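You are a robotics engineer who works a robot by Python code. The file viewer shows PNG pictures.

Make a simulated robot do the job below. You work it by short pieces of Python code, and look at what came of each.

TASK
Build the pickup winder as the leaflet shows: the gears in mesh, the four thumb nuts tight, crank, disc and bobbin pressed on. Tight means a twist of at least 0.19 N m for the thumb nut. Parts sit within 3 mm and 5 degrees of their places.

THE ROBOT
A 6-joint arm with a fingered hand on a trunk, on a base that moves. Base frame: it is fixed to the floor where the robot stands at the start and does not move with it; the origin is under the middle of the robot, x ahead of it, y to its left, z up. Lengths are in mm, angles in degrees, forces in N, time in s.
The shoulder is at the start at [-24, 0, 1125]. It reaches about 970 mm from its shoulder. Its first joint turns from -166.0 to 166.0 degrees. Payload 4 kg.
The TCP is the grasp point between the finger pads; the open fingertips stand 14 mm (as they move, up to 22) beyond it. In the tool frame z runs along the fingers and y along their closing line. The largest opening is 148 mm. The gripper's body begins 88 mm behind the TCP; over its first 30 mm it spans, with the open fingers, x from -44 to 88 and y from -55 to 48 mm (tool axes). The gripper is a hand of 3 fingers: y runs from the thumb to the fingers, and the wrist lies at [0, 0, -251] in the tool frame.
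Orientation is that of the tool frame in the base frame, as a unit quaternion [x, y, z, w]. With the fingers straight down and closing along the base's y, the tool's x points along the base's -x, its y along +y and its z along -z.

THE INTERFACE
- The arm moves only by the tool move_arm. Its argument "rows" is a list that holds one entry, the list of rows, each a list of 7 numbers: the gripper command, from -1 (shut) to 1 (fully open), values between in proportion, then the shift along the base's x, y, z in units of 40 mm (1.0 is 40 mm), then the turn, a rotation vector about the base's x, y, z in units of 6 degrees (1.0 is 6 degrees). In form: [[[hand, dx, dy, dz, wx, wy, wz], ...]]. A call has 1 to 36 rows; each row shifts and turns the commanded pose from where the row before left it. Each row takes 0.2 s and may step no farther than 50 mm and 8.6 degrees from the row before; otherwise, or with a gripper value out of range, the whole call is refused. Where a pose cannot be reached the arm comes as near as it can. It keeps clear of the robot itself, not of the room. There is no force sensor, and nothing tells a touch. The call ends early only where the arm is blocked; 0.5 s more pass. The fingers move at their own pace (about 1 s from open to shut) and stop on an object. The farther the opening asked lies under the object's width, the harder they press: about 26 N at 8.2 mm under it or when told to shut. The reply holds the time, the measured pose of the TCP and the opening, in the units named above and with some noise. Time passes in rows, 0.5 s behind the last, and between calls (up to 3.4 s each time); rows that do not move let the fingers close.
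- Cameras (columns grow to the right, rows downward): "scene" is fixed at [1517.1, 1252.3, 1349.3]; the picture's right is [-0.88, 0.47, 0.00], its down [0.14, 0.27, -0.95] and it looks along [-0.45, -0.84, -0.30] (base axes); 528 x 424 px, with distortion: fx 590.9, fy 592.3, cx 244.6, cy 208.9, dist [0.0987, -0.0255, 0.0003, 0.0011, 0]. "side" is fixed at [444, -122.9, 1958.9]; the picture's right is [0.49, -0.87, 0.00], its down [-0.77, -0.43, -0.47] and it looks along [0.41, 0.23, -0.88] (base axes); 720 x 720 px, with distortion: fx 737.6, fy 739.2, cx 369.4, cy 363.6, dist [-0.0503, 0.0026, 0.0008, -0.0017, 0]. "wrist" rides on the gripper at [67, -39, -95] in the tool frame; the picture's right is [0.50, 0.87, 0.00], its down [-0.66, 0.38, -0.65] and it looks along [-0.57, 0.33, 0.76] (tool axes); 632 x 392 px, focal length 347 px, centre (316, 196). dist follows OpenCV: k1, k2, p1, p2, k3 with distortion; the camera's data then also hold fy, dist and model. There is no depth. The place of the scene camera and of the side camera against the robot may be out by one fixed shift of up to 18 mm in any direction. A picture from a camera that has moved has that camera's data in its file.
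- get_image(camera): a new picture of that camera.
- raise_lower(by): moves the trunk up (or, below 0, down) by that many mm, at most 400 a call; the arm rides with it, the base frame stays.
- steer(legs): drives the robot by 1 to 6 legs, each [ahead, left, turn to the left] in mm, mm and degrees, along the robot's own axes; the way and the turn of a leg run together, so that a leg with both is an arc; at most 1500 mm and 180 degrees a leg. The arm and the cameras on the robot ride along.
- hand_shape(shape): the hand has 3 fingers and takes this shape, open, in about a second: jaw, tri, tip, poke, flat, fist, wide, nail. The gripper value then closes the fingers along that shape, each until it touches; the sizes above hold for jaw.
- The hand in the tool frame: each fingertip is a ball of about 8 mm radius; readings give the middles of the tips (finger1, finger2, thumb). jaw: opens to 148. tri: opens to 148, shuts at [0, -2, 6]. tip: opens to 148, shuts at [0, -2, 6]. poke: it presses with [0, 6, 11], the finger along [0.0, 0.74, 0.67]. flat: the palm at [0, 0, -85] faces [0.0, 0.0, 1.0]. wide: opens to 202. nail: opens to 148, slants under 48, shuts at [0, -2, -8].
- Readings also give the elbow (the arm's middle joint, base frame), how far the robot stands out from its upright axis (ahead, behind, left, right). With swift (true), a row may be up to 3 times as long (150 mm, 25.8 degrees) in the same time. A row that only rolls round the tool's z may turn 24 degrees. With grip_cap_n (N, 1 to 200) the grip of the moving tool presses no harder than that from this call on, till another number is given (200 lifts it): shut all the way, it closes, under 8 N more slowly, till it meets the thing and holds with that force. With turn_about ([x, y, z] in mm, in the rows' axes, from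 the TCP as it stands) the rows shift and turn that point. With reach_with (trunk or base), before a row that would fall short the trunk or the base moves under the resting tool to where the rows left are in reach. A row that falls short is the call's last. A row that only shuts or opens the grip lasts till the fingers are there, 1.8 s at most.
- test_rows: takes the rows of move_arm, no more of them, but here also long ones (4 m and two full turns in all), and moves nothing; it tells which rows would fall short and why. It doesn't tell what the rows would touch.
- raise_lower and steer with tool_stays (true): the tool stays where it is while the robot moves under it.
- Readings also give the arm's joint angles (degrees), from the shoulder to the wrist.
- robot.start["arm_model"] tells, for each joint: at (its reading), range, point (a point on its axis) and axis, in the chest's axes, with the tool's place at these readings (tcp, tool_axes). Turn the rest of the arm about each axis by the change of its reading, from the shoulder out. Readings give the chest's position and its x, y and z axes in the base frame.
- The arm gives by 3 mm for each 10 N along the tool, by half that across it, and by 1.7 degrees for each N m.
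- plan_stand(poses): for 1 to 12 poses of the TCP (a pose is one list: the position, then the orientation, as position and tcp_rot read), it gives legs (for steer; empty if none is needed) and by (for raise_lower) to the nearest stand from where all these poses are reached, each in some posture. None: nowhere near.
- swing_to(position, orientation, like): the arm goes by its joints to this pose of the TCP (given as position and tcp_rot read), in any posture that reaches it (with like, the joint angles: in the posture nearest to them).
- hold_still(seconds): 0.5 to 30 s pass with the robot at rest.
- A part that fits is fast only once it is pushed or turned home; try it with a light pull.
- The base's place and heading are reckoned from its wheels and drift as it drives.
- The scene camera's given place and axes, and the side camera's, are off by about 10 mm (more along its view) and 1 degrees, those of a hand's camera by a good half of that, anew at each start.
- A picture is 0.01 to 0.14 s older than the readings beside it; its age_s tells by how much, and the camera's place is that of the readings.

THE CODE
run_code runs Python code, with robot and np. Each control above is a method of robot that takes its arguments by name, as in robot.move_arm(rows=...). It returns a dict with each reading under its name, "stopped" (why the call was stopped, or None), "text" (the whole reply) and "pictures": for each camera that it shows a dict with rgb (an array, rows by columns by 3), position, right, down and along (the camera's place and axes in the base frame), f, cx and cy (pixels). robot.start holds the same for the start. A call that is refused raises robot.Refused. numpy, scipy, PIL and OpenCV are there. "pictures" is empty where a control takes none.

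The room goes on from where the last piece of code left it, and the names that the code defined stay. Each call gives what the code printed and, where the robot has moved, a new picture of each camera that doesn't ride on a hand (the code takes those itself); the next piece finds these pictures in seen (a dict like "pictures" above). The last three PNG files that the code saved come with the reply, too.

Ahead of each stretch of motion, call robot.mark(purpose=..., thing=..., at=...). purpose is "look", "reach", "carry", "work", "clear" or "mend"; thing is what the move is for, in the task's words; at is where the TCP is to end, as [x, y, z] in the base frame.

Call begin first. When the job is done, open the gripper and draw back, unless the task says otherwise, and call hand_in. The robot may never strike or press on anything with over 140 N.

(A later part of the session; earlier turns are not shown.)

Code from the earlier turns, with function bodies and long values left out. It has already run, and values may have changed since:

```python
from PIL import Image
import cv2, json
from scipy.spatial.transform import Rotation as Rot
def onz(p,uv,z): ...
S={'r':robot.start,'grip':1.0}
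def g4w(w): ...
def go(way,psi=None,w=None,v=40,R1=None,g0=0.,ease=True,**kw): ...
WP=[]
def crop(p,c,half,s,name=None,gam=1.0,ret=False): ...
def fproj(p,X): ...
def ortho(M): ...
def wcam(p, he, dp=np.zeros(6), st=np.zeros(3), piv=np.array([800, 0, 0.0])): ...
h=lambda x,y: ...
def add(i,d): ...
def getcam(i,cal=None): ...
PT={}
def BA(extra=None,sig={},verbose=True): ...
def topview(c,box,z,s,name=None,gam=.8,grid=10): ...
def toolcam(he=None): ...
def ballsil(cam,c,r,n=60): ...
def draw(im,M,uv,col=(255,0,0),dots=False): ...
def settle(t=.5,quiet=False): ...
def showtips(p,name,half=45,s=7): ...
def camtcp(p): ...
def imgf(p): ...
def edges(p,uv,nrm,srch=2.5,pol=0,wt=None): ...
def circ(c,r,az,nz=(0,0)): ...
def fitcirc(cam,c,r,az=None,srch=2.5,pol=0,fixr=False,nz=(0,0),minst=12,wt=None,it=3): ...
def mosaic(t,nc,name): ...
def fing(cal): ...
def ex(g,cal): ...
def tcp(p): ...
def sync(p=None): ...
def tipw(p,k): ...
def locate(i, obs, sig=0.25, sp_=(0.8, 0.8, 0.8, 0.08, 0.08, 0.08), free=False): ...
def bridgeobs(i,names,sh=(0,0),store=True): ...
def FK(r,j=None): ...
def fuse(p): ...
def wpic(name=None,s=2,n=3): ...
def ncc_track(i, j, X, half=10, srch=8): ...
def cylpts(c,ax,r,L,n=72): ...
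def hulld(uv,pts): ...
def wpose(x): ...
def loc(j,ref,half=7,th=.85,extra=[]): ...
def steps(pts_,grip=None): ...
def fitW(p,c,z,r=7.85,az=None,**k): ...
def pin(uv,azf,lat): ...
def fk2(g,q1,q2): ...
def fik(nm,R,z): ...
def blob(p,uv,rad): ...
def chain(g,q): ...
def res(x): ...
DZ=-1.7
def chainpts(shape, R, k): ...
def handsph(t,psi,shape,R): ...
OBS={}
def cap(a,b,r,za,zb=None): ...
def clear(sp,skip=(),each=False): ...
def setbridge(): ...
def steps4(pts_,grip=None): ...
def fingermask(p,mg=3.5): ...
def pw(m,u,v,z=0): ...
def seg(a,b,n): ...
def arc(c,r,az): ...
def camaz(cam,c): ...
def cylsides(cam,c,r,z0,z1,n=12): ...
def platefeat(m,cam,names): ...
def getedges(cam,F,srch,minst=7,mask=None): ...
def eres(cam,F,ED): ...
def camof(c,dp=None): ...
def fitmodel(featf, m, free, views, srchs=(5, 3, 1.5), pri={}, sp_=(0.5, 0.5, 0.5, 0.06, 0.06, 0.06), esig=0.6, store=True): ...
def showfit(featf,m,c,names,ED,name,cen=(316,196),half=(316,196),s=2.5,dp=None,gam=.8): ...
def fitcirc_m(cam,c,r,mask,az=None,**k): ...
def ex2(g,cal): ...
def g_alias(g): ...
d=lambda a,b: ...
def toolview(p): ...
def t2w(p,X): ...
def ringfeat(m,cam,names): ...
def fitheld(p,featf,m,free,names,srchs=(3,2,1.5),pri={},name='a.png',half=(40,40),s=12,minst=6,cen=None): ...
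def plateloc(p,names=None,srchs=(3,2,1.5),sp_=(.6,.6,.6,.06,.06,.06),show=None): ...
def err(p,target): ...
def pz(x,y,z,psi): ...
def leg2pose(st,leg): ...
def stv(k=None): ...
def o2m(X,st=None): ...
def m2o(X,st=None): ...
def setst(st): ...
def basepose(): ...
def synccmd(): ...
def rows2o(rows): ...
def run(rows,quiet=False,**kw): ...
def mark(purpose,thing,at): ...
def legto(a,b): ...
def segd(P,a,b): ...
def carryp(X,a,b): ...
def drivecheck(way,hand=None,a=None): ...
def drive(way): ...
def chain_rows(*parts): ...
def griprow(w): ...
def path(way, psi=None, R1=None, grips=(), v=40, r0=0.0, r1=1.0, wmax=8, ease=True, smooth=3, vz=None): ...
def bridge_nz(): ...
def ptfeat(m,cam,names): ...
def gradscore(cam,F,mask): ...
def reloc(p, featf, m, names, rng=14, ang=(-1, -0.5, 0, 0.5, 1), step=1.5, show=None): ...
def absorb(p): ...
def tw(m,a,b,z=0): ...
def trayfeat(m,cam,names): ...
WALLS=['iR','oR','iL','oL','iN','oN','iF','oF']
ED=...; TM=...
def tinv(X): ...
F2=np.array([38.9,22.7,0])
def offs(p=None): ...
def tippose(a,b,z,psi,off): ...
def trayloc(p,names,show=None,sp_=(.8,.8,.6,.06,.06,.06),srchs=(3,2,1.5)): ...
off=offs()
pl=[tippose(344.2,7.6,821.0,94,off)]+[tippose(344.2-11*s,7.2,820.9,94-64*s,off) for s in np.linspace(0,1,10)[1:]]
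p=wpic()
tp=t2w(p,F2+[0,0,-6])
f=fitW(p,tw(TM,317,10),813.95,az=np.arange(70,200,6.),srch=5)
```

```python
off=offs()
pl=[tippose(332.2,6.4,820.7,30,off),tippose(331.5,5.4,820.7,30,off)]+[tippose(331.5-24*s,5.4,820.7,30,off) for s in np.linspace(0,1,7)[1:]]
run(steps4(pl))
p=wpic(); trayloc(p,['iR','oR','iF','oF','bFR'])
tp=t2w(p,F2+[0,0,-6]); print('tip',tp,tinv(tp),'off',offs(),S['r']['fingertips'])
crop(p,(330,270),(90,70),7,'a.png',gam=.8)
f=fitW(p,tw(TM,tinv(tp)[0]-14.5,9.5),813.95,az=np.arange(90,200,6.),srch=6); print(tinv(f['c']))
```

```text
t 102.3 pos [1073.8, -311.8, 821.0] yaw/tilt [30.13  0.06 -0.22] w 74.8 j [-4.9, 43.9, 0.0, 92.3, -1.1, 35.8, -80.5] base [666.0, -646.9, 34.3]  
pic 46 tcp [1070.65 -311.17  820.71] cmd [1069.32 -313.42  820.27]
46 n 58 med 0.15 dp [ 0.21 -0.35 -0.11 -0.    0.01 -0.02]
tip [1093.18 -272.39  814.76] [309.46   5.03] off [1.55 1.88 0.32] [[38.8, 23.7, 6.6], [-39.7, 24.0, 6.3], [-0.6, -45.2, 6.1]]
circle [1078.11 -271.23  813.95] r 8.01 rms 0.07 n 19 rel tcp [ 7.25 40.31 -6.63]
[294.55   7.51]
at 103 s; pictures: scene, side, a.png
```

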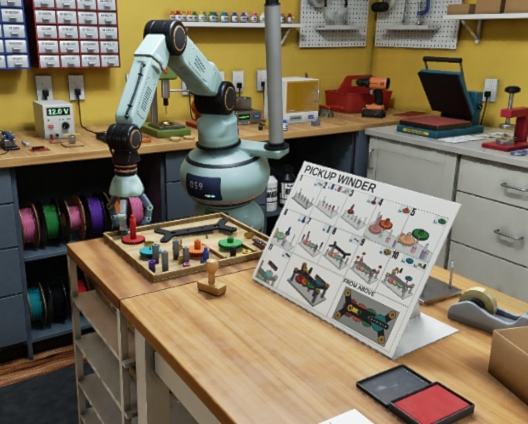

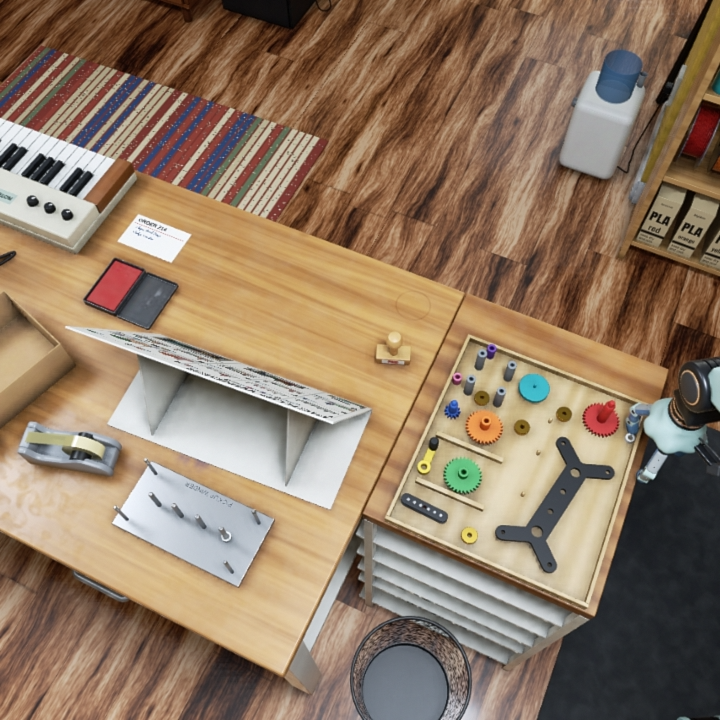

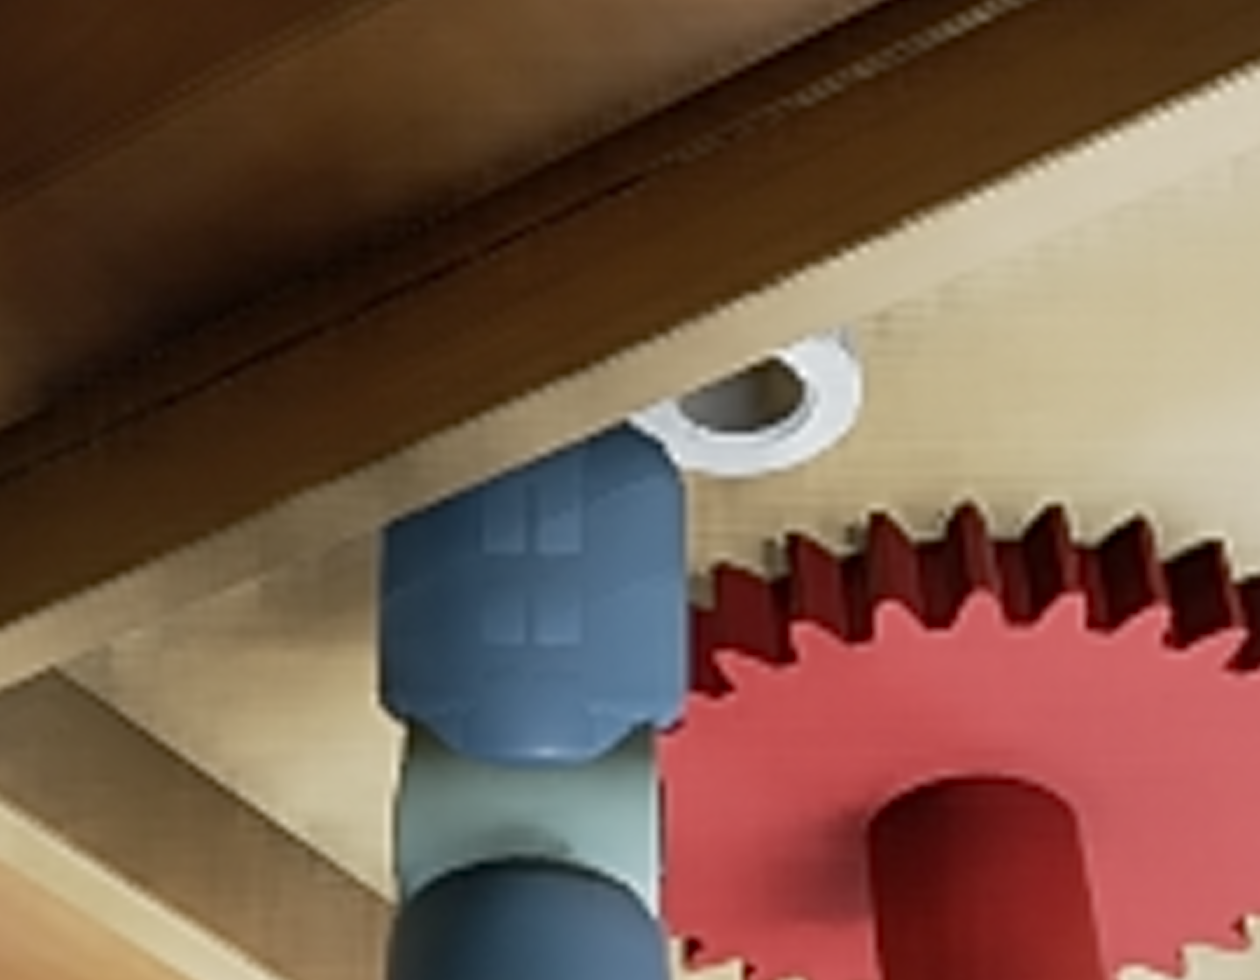

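```python
off=offs(); off[0]=.7
pl=[tippose(309.6-9*s,6.4+6*s,820.6,30,off) for s in np.linspace(0,1,6)[1:]]
run(steps4(pl))
p=wpic(); trayloc(p,['iR','oR','iF','oF','bFR'])
tp=t2w(p,F2+[0,0,-6]); print('tip',tp,tinv(tp),'off',offs(),S['r']['fingertips'])
crop(p,(330,270),(90,70),7,'a.png',gam=.8)
f=fitW(p,tw(TM,tinv(tp)[0]-15,9.5),813.95,az=np.arange(90,200,6.),srch=6); print(tinv(f['c']))
```

```text
t 104.2 pos [1065.3, -306.8, 821.6] yaw/tilt [30.02  0.31 -0.27] w 73.7 j [-5.9, 43.7, 0.0, 93.0, -1.3, 35.3, -79.2] base [666.0, -646.9, 34.3]  
pic 47 tcp [1062.15 -306.12  820.73] cmd [1060.67 -306.81  820.28]
47 n 66 med 0.22 dp [-0.79  0.55 -0.3  -0.    0.01  0.03]
tip [1083.69 -266.42  814.72] [300.53  11.81] off [0.64 1.27 0.14] [[38.8, 23.7, 6.6], [-38.0, 19.8, 5.3], [-0.6, -45.2, 6.1]]
circle [1068.82 -270.82  813.95] r 7.77 rms 0.07 n 19 rel tcp [ 7.51 34.73 -6.47]
[285.33   8.74]
at 104 s; pictures: scene, side, a.png
```

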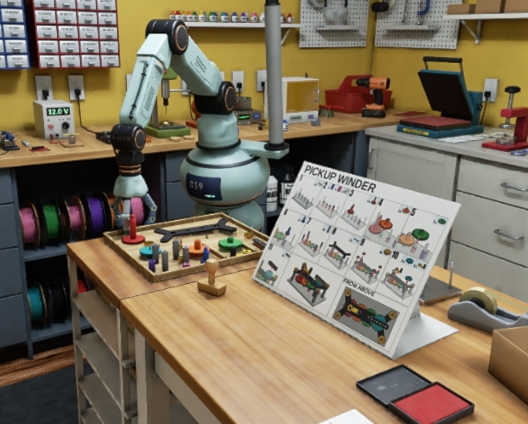

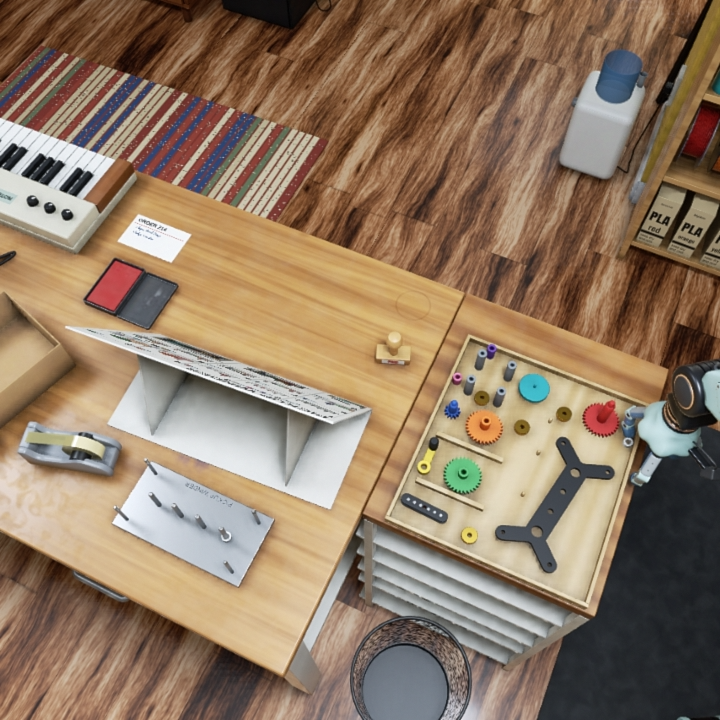

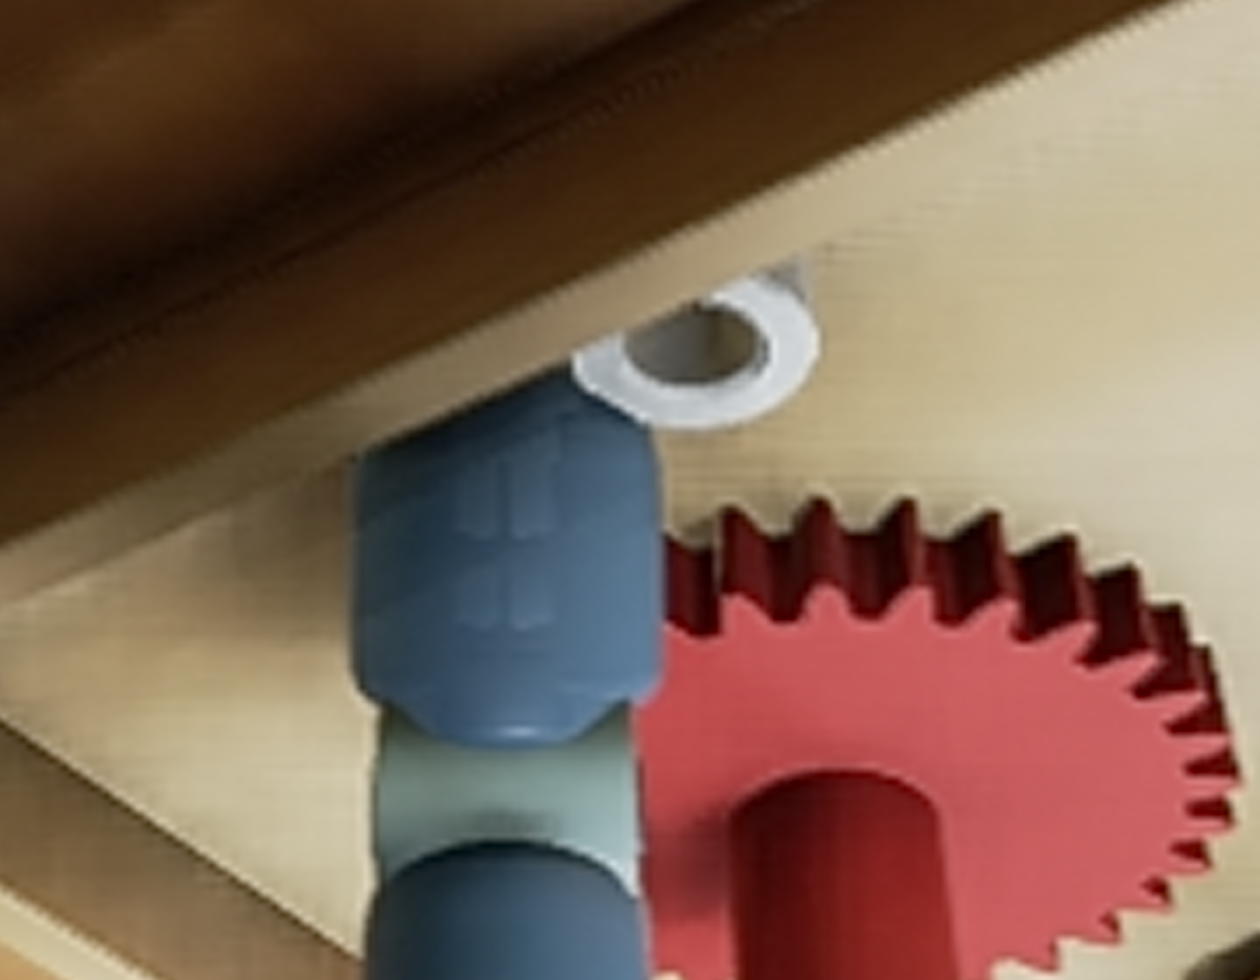

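```python
off=np.array([.8,1.5,.3])
pl=[tippose(a,b,z,30,off) for a,b,z in[(299.6,12.3,821.4),(298.2,14,821.4),(297,15.8,821.4),(299.5,12,821.4),(299.5,8,821.4),(298,5.8,821.3),(294,5.8,821.3),(290,5.8,821.3),(286,5.8,821.3),(282,5.8,821.3)]]
run(steps4(pl))
p=wpic(); trayloc(p,['iR','oR','iF','oF','bFR'])
def tipact(p,k=1):
    ft=np.array(p['r']['fingertips'][k]); return t2w(p,[-ft[0],ft[1],-ft[2]])
tp=tipact(p); print('tip',tp,tinv(tp),'off',offs(),S['r']['fingertips'])
crop(p,(330,270),(90,70),7,'a.png',gam=.8)
def findwhite(p,guess,z=813.95,R=16):
    cam=getcam(p['id']); best=(-1,); B=cv2.GaussianBlur(p['f32'],(0,0),.8); cam['gs']=(cv2.Sobel(B,cv2.CV_32F,1,0)/8,cv2.Sobel(B,cv2.CV_32F,0,1)/8); az=np.arange(0,360,12.); mk=fingermask(p,0)
    for dx in np.arange(-R,R+.1,.7):
        for dy in np.arange(-R,R+.1,.7):
            c=np.array([guess[0]+dx,guess[1]+dy,z]); s_=gradscore(cam,{'o':arc(c,7.85,az),'i':arc(c,4.5,az)},mk&False)
            if s_>best[0]: best=(s_,c)
    return best[1]
c=findwhite(p,tp+[-12,6,0],R=9); f=fitW(p,c,813.95,az=np.arange(100,230,6.),srch=2); print(tinv(f['c']))
```

```text
t 106.9 pos [1045.5, -313.5, 821.4] yaw/tilt [30.13  0.06 -0.22] w 74.8 j [-6.7, 41.8, 0.0, 97.4, -1.7, 33.0, -78.2] base [666.0, -646.9, 34.3]  
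pic 48 tcp [1043.09 -313.02  820.89] cmd [1042.62 -314.64  821.  ]
48 n 113 med 0.26 dp [-0.14  0.52  0.    0.01  0.03 -0.  ]
tip [1065.98 -272.66  815.24] [282.34   7.15] off [ 0.28  2.16 -0.12] [[38.8, 23.7, 6.6], [-39.9, 22.9, 5.8], [-0.6, -45.2, 6.1]]
circle [1050.47 -271.14  813.95] r 7.68 rms 0.12 n 22 rel tcp [ 7.56 41.34 -6.93]
[267.02  10.02]
at 107 s; pictures: scene, side, a.png
```

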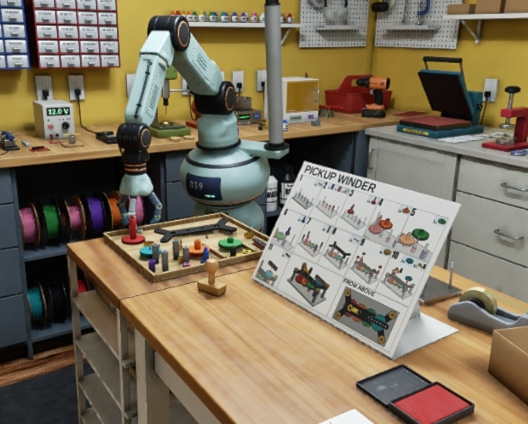

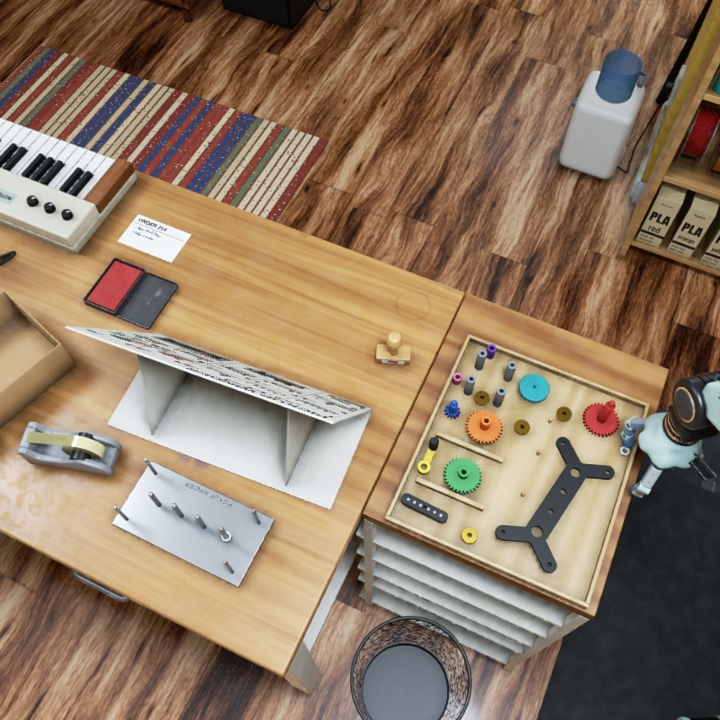

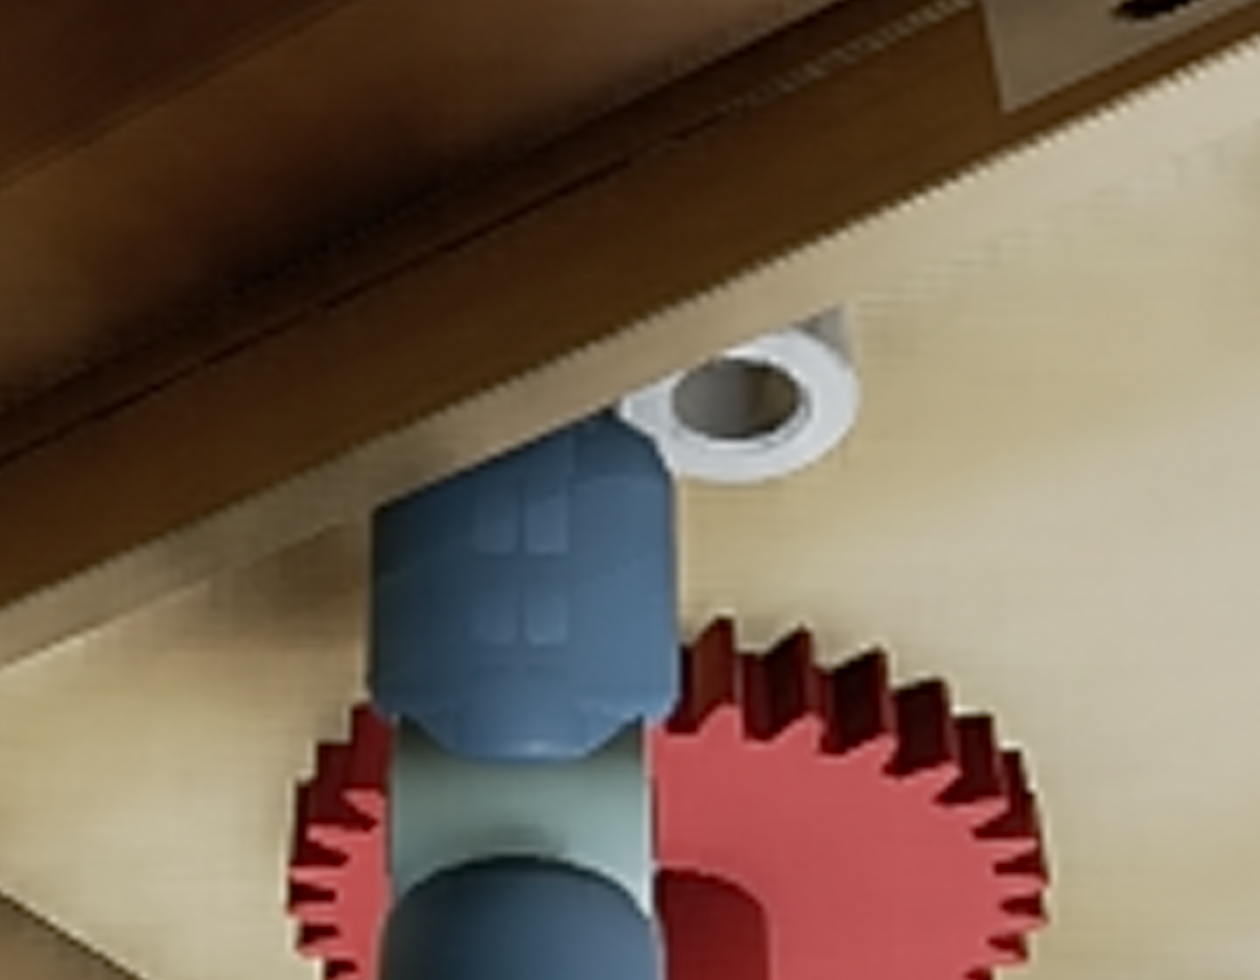

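```python
PT['wash1']=f['c'].copy()
t=[topview(i,(1045,1125,-255,-175),816.5,7,grid=10) for i in (42,43,48,44)]
mosaic(t,2,'a.png')
crop(WP[43],(385,305),(65,85),7,'b.png',gam=.7)
```

```text
at 107 s; pictures: a.png, b.png
```

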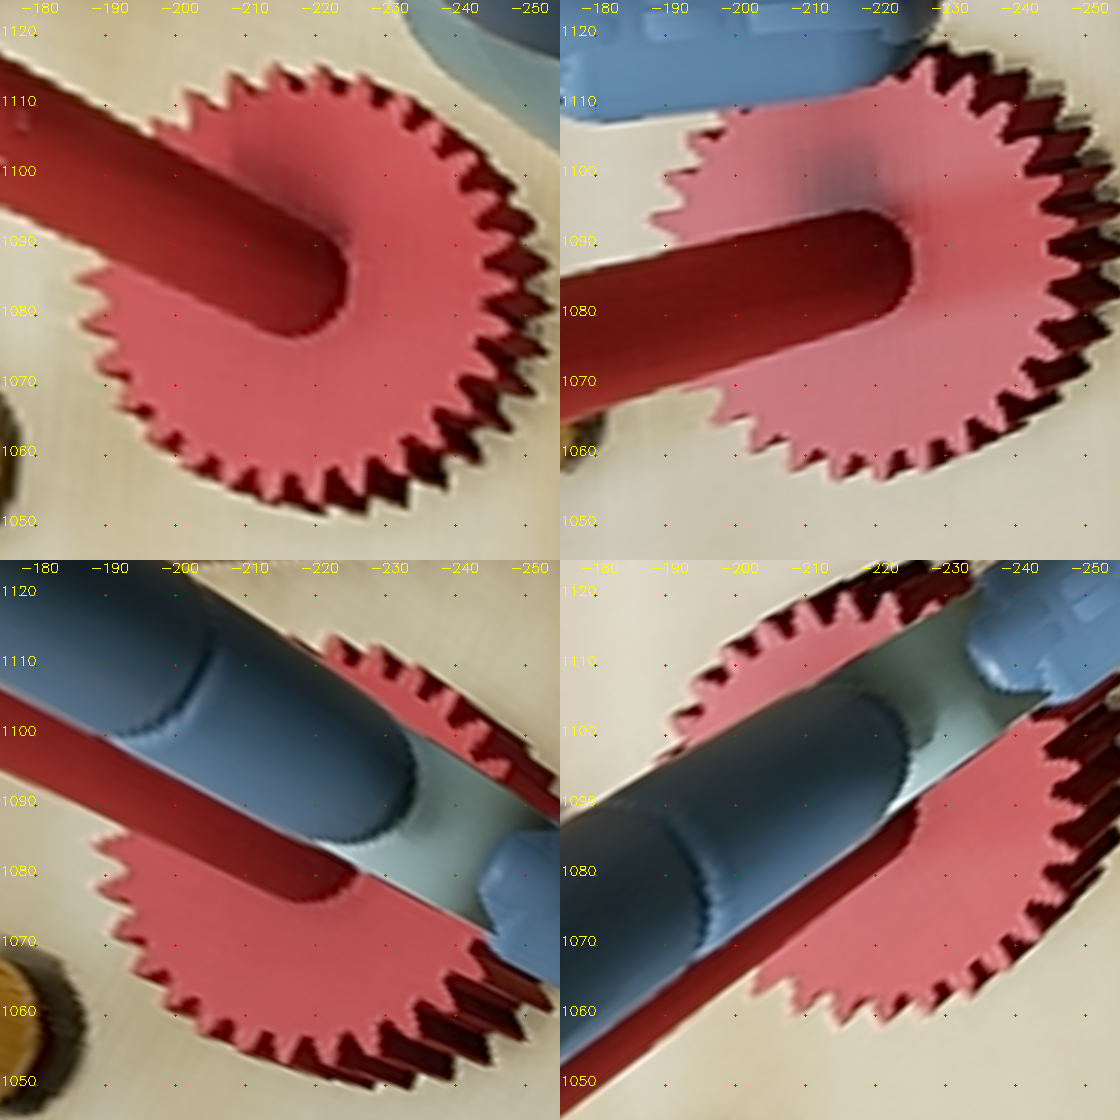

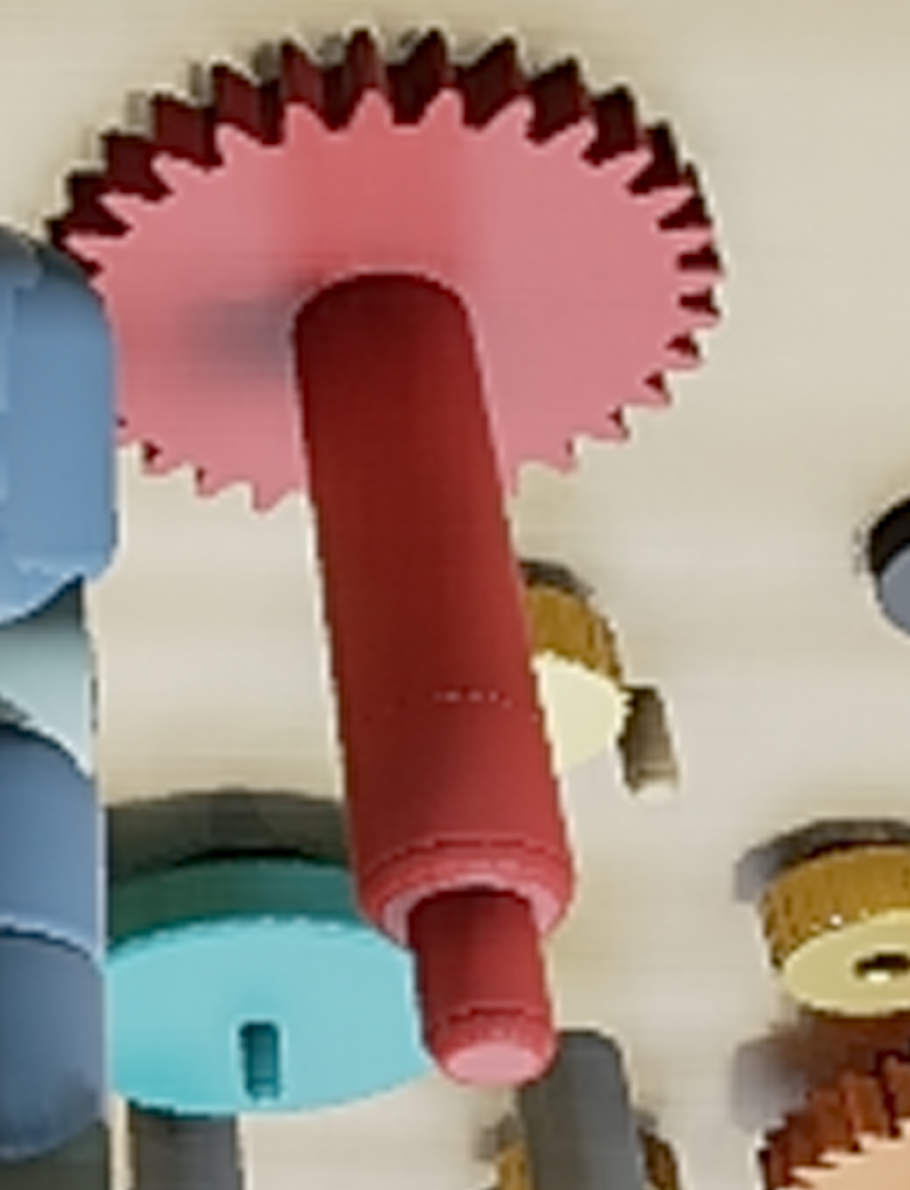

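```python
def gearout(m,z=None,ks=None,pre=''):
    # flank points of the teeth on a face; phase = azimuth of a tooth
    N=int(m[pre+'N']); ra,rf=m[pre+'ra'],m[pre+'rf']; z=m['z'] if z is None else z; ks=np.arange(N) if ks is None else ks; A=[];B=[]
    def P(r,lat,a): 
        x=r*np.cos(a)-lat*np.sin(a); y=r*np.sin(a)+lat*np.cos(a); return np.stack([m['x']+x,m['y']+y,z+m.get('tx',0)*x+m.get('ty',0)*y],-1)
    a=np.radians(m[pre+'ph']+360/N*np.array(ks))
    for sg in(1,-1):
        for s in(.35,.65):
            for L,ss in((A,s),(B,s+.02)): L.append(P(rf+(ra-rf)*ss,sg*(m[pre+'wf']+(m[pre+'wa']-m[pre+'wf'])*ss),a))
    A.append(P(ra,0,a)); B.append(P(ra,.05,a)); A.append(P(rf,0,a+np.pi/N)); B.append(P(rf,.05,a+np.pi/N))
    return np.vstack(A),np.vstack(B)
def hidden(cam,X,c,r,z0,z1):
    # is X hidden behind the upright cylinder (c,r,z0..z1)?
    o=cam['position']; d=o-X; hid=np.zeros(len(X),bool)
    for z in np.arange(z0,z1+.1,1.5):
        t=(z-X[:,2])/d[:,2]; hid|=(t>0)&(np.linalg.norm(X[:,:2]+d[:,:2]*t[:,None]-np.array(c[:2]),axis=1)<r)
    return hid
def redfeat(m,cam,names):
    F={}; c=np.array([m['x'],m['y'],m['z']]); az,_=camaz(cam,c); up=lambda z:c+np.array([-m.get('tx',0),-m.get('ty',0),1])*z; nz=(m.get('tx',0),m.get('ty',0))
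    for n in names:
        if n=='teeth': F[n]=gearout(m)
        if n=='foot': F[n]=arc(c,m['rs'],az+np.linspace(-70,70,12))
        if n=='shaft':
            _,d=camaz(cam,c); o=np.degrees(np.arccos(m['rs']/d)); q=[seg(circ(up(3),m['rs'],np.array(az+sg*o)),circ(up(m['h1']-3),m['rs'],np.array(az+sg*o)),16) for sg in(1,-1)]; F[n]=(np.vstack([a[0] for a in q]),np.vstack([a[1] for a in q]))
        if n=='pin': F[n]=cylsides(cam,up(m['h1']+4),m['rp'],c[2]+m['h1']+4,c[2]+m['h2']-2,4)
        if n=='pinfoot': F[n]=arc(up(m['h1']),m['rp'],az+np.linspace(-70,70,10))
        if n=='top': F[n]=arc(up(m['h2']),m['rp']-m['ch'],az+np.linspace(-80,80,10))
        if n=='topfar': F[n]=arc(up(m['h2']-.5*m['ch']),m['rp']-.5*m['ch'],az+180+np.linspace(-30,30,6))
    return F
RED=dict(x=1086.,y=-214.,z=814.,N=30,ra=32.,rf=27.6,wf=2.0,wa=.5,ph=0.,rs=8.3,h1=56.,h2=66.,rp=4.7,ch=1.2)
def prep(i):
    cam=getcam(i); B=cv2.GaussianBlur(WP[i]['f32'],(0,0),.8); cam['gs']=(cv2.Sobel(B,cv2.CV_32F,1,0)/8,cv2.Sobel(B,cv2.CV_32F,0,1)/8); return cam
cams={i:prep(i) for i in(42,43,44,48)}; best=(-1,)
for z in(813.5,814.5):
  for dx in np.arange(-2,2.1,1):
    for dy in np.arange(-2,2.1,1):
      for ph in np.arange(0,12,1.):
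        m=dict(RED,x=1086+dx,y=-214+dy,z=z,ph=ph); F={'t':gearout(m)}; s_=sum(gradscore(cams[i],F,fingermask(WP[i])) for i in cams)
        if s_>best[0]: best=(s_,m)
RED=best[1]; print(RED)
RED,ED,_=fitmodel(redfeat,RED,['x','y','z','ph','ra','rf','wf','wa','rs'],{42:['teeth','foot','shaft'],43:['teeth','foot','shaft'],44:['teeth'],48:['teeth']},srchs=(1.5,1.2),store=False)
print({k:round(float(v),2) for k,v in RED.items()})
nm=['teeth','foot','shaft','pin','pinfoot','top','topfar']
showfit(redfeat,RED,43,nm,ED[43],'a.png',(385,305),(65,85),7); showfit(redfeat,RED,42,nm,ED[42],'b.png',(220,235),(55,65),9)
```

```text
{'x': np.float64(1086.0), 'y': np.float64(-214.0), 'z': 813.5, 'N': 30, 'ra': 32.0, 'rf': 27.6, 'wf': 2.0, 'wa': 0.5, 'ph': np.float64(6.0), 'rs': 8.3, 'h1': 56.0, 'h2': 66.0, 'rp': 4.7, 'ch': 1.2}
42 n 196 med 0.15 dp [ 0.13 -0.16 -0.07 -0.   -0.02 -0.01]
43 n 166 med 0.18 dp [ 0.05 -0.1  -0.14  0.01  0.   -0.  ]
44 n 87 med 0.12 dp [ 0.02  0.19  0.08  0.01  0.01 -0.01]
48 n 77 med 0.17 dp [-0.2   0.08  0.12  0.01 -0.01  0.01]
{'x': 1086.02, 'y': -214.92, 'z': 813.88, 'N': 30.0, 'ra': 31.7, 'rf': 27.54, 'wf': 2.19, 'wa': 0.85, 'ph': 5.34, 'rs': 8.18, 'h1': 56.0, 'h2': 66.0, 'rp': 4.7, 'ch': 1.2}
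at 107 s; pictures: a.png, b.png
```

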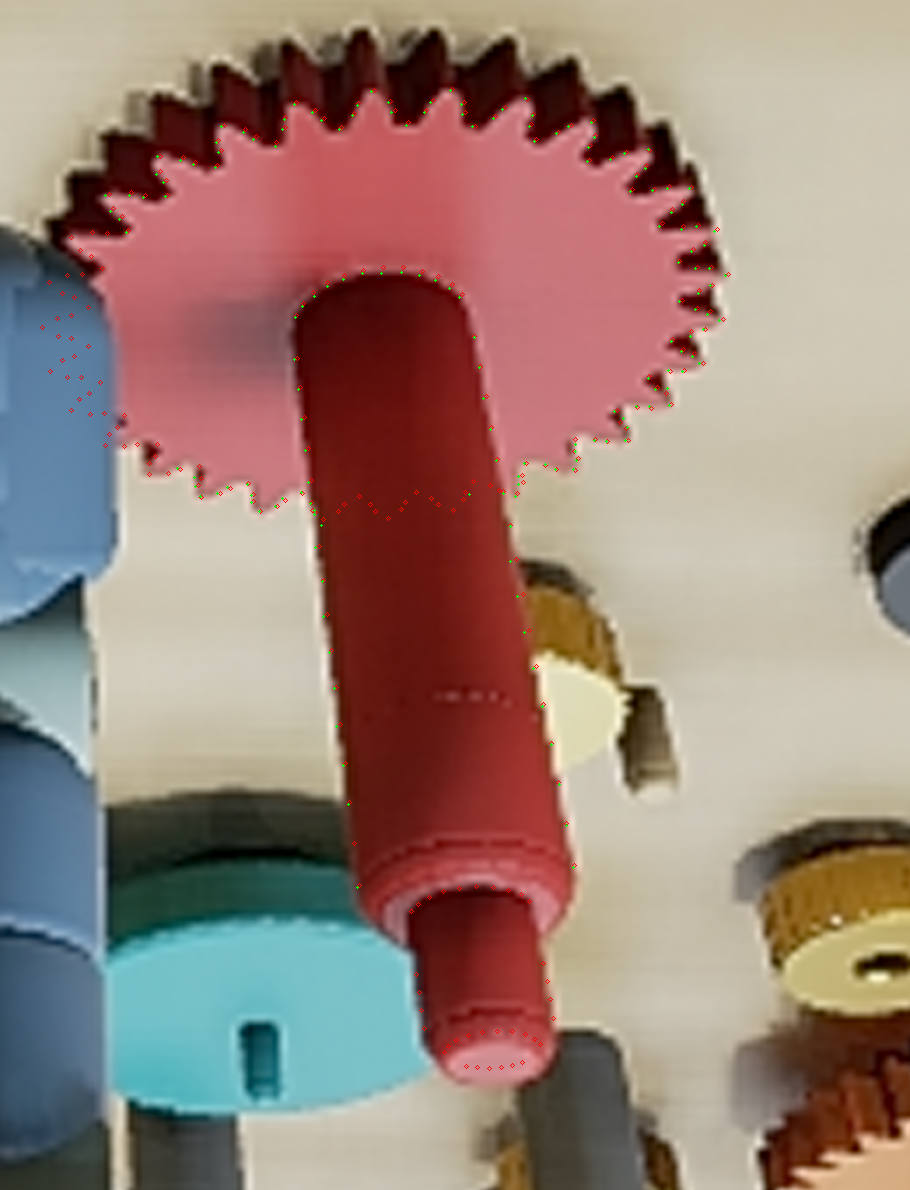

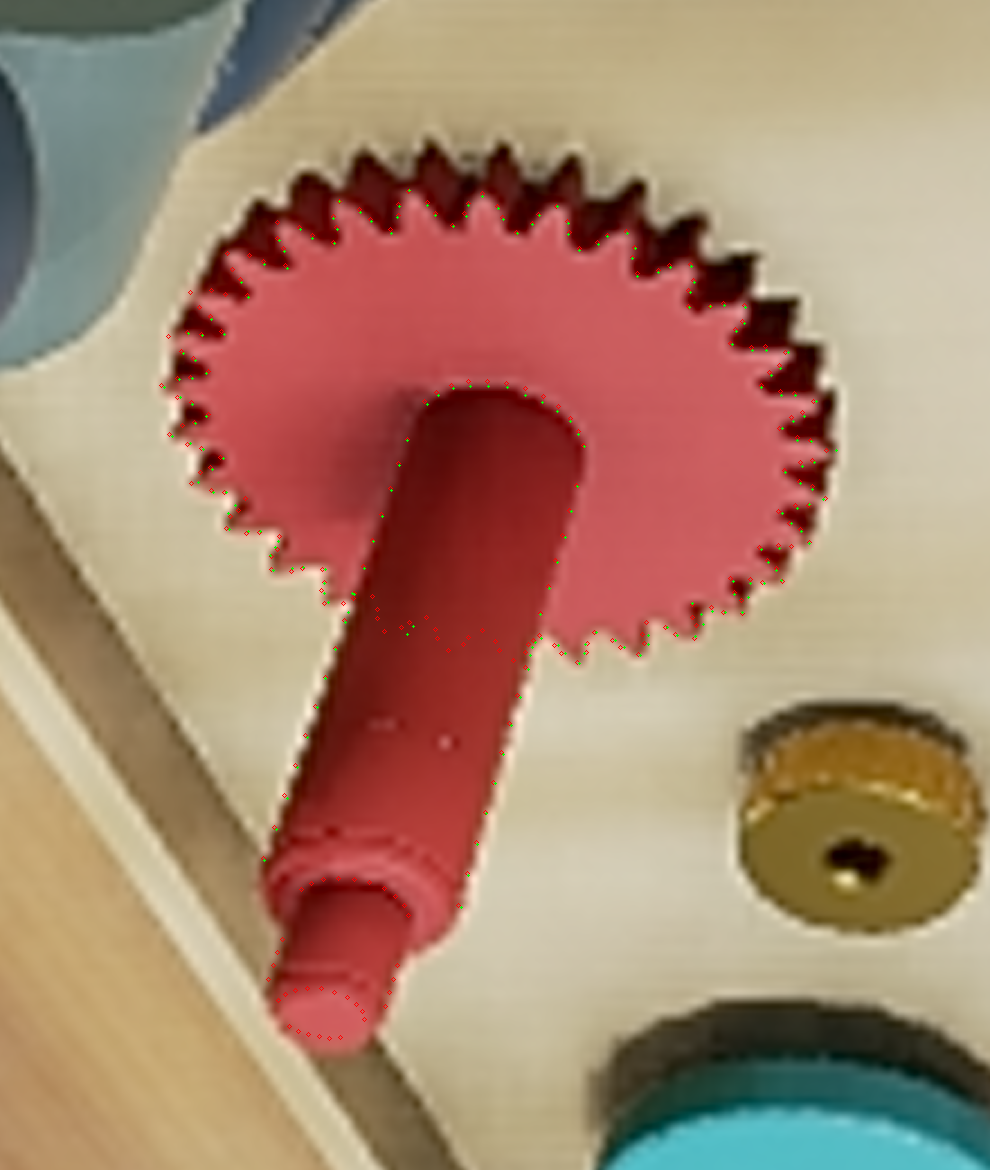

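```python
def setwalls():
    L,W_=TM['L'],TM['W']; z=TM['z']
    OBS['wallR']=[cap(tw(TM,-3,-3),tw(TM,L+3,-3),3,z)]; OBS['wallL']=[cap(tw(TM,-3,W_+3),tw(TM,L+3,W_+3),3,z)]
    OBS['wallN']=[cap(tw(TM,-3,-3),tw(TM,-3,W_+3),3,z)]; OBS['wallF']=[cap(tw(TM,L+3,-3),tw(TM,L+3,W_+3),3,z)]
setwalls()
cyl=lambda c,r,z=None:cap(c,c,r,c[2] if z is None else z)
OBS['red']=[cyl((RED['x'],RED['y']),31.8,813.9),cyl((RED['x'],RED['y']),8.2,870),cyl((RED['x'],RED['y']),5,882)]
OBS['nut3']=[cyl(PT['nut3'],12.6)]
print(DZ,chainpts('nail',19.5,0).round(1),OBS.keys())
for a in range(250,276,5):
    out=[]
    for b in (24,27,30,33,36,39):
        X=tw(TM,a,b); X[2]=805.5
        c=[(clear(handsph(X,ps,'nail',19.5)),ps) for ps in range(-30,90,5)]; out.append('%5.1f@%3d'%max(c))
    print(a,out)
```

```text
-1.7 [[ 22.4  -9.4  10. ]
 [ 27.6 -11.1  10. ]
 [ 33.3 -13.2  10. ]
 [ 40.8 -16.2  10. ]
 [ 45.3 -23.3  10. ]
 [ 49.8 -30.5  10. ]
 [ 54.3 -37.6  10. ]
 [ 58.9 -44.7  12.5]
 [ 53.2 -56.9  11.5]
 [ 47.5 -69.1  11.5]
 [ 41.9 -81.2  11.5]
 [ 36.2 -93.4  11.5]] dict_keys(['wallN', 'wallR', 'bridge', 'wallL', 'wallF', 'red', 'nut3'])
250 [' -5.5@ 65', ' -4.8@ 65', ' -4.8@ 70', ' -4.6@ 75', ' -4.1@ 80', ' -3.5@ 85']
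255 [' -5.5@ 65', ' -2.9@ 65', ' -2.8@ 70', ' -2.7@ 75', ' -2.3@ 80', ' -1.9@ 80']
260 [' -5.5@ 65', ' -2.9@ 65', ' -0.9@ 65', ' -0.2@ 70', '  0.2@ 75', ' -1.7@ 75']
265 [' -5.5@ 65', ' -2.9@ 65', ' -0.0@ 65', '  0.7@ 65', '  0.8@ 70', ' -1.3@ 65']
270 [' -5.5@ 65', ' -3.0@ 65', ' -2.8@ 70', ' -1.7@ 70', ' -2.2@ 70', ' -4.2@ 70']
275 [' -6.3@ 65', ' -5.5@ 70', ' -5.3@ 75', ' -4.6@ 75', ' -5.3@ 75', ' -7.3@ 70']
at 107 s; pictures: none, as the robot has not moved
```

```python
off=np.array([.5,1.6,0])
pl=[tippose(a,b,z,ps,off) for a,b,z,ps in[(283.2,8,824,34),(282,8,829,41),(278,7.4,831.5,49),(273.5,6.9,831.5,57),(271,6.7,830.3,62)]]
run(steps4(pl))
p=wpic(); trayloc(p,['iR','oR','bFR','bF','bFL'])
tp=tipact(p); print('tip',tp,tinv(tp),'off',offs(),S['r']['fingertips'])
crop(p,(315,255),(90,70),7,'a.png',gam=.8)
```

```text
t 108.6 pos [1059.6, -319.7, 832.2] yaw/tilt [62.1   0.2   0.12] w 74.6 j [-5.1, 41.4, 0.0, 96.0, -0.8, 35.0, -112.4] base [666.0, -646.9, 34.3]  
pic 49 tcp [1056.58 -319.31  830.7 ] cmd [1056.   -320.71  830.3 ]
49 n 144 med 0.19 dp [ 0.35 -0.88 -0.02 -0.01  0.01  0.02]
tip [1054.82 -275.34  824.44] [270.99   5.46] off [0.88 0.51 0.37] [[38.8, 23.7, 6.6], [-38.6, 22.9, 6.4], [-0.6, -45.2, 6.1]]
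at 109 s; pictures: scene, side, a.png
```

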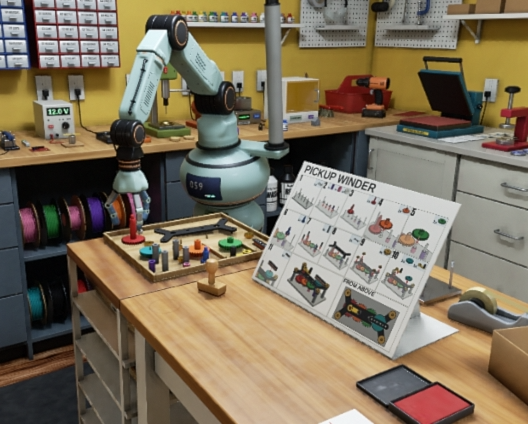

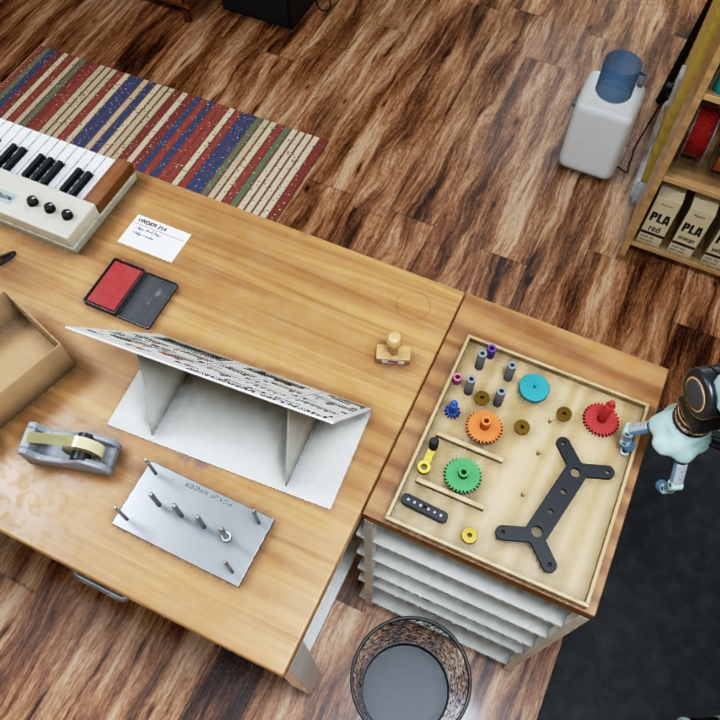

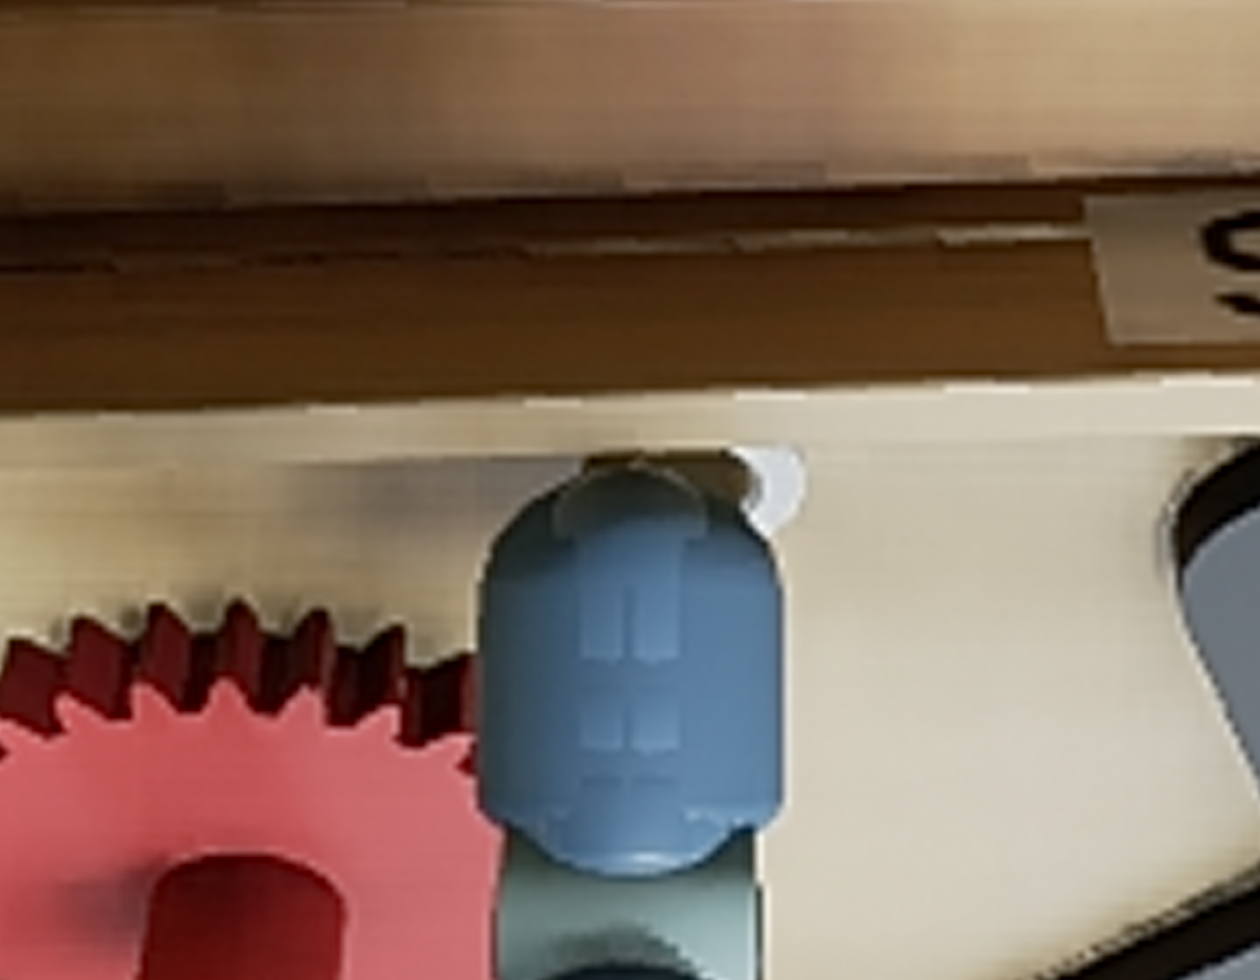

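```python
off=offs()
pl=[tippose(a,b,z,62,off) for a,b,z in[(270.7,6.6,828.3),(270.6,6.9,826.4),(270.4,8.5,826.3),(270,11.5,826.3),(269.6,14.5,826.3),(269.2,17.5,826.3),(269,19.5,826.3)]]
run(steps4(pl))
p=wpic(); trayloc(p,['iR','oR','bFR','bF','bFL'])
tp=tipact(p); print('tip',tp,tinv(tp),'off',offs(),S['r']['fingertips'])
im,M=crop(p,(315,255),(60,45),10,gam=.8,ret=True); cam=getcam(p['id']); X=tw(TM,265.5,20); X[2]=813.95
draw(im,M,fproj(cam,circ(X,7.85,np.arange(0,361,10.)))); Image.fromarray(im).save('a.png')
```

```text
t 110.3 pos [1055.2, -306.9, 828.0] yaw/tilt [62.01  0.35  0.08] w 75.0 j [-6.4, 42.2, 0.0, 94.8, -1.0, 35.3, -110.9] base [666.0, -646.9, 34.3]  
pic 50 tcp [1052.39 -306.75  827.65] cmd [1052.5  -307.04  825.93]
50 n 136 med 0.22 dp [ 0.84 -0.57  0.79  0.03  0.04 -0.02]
tip [1051.69 -261.3   822.86] [269.1   19.72] off [ 0.7  -0.23  2.56] [[38.8, 23.7, 6.6], [-39.8, 23.0, 5.9], [-0.6, -45.2, 6.1]]
at 110 s; pictures: scene, side, a.png
```

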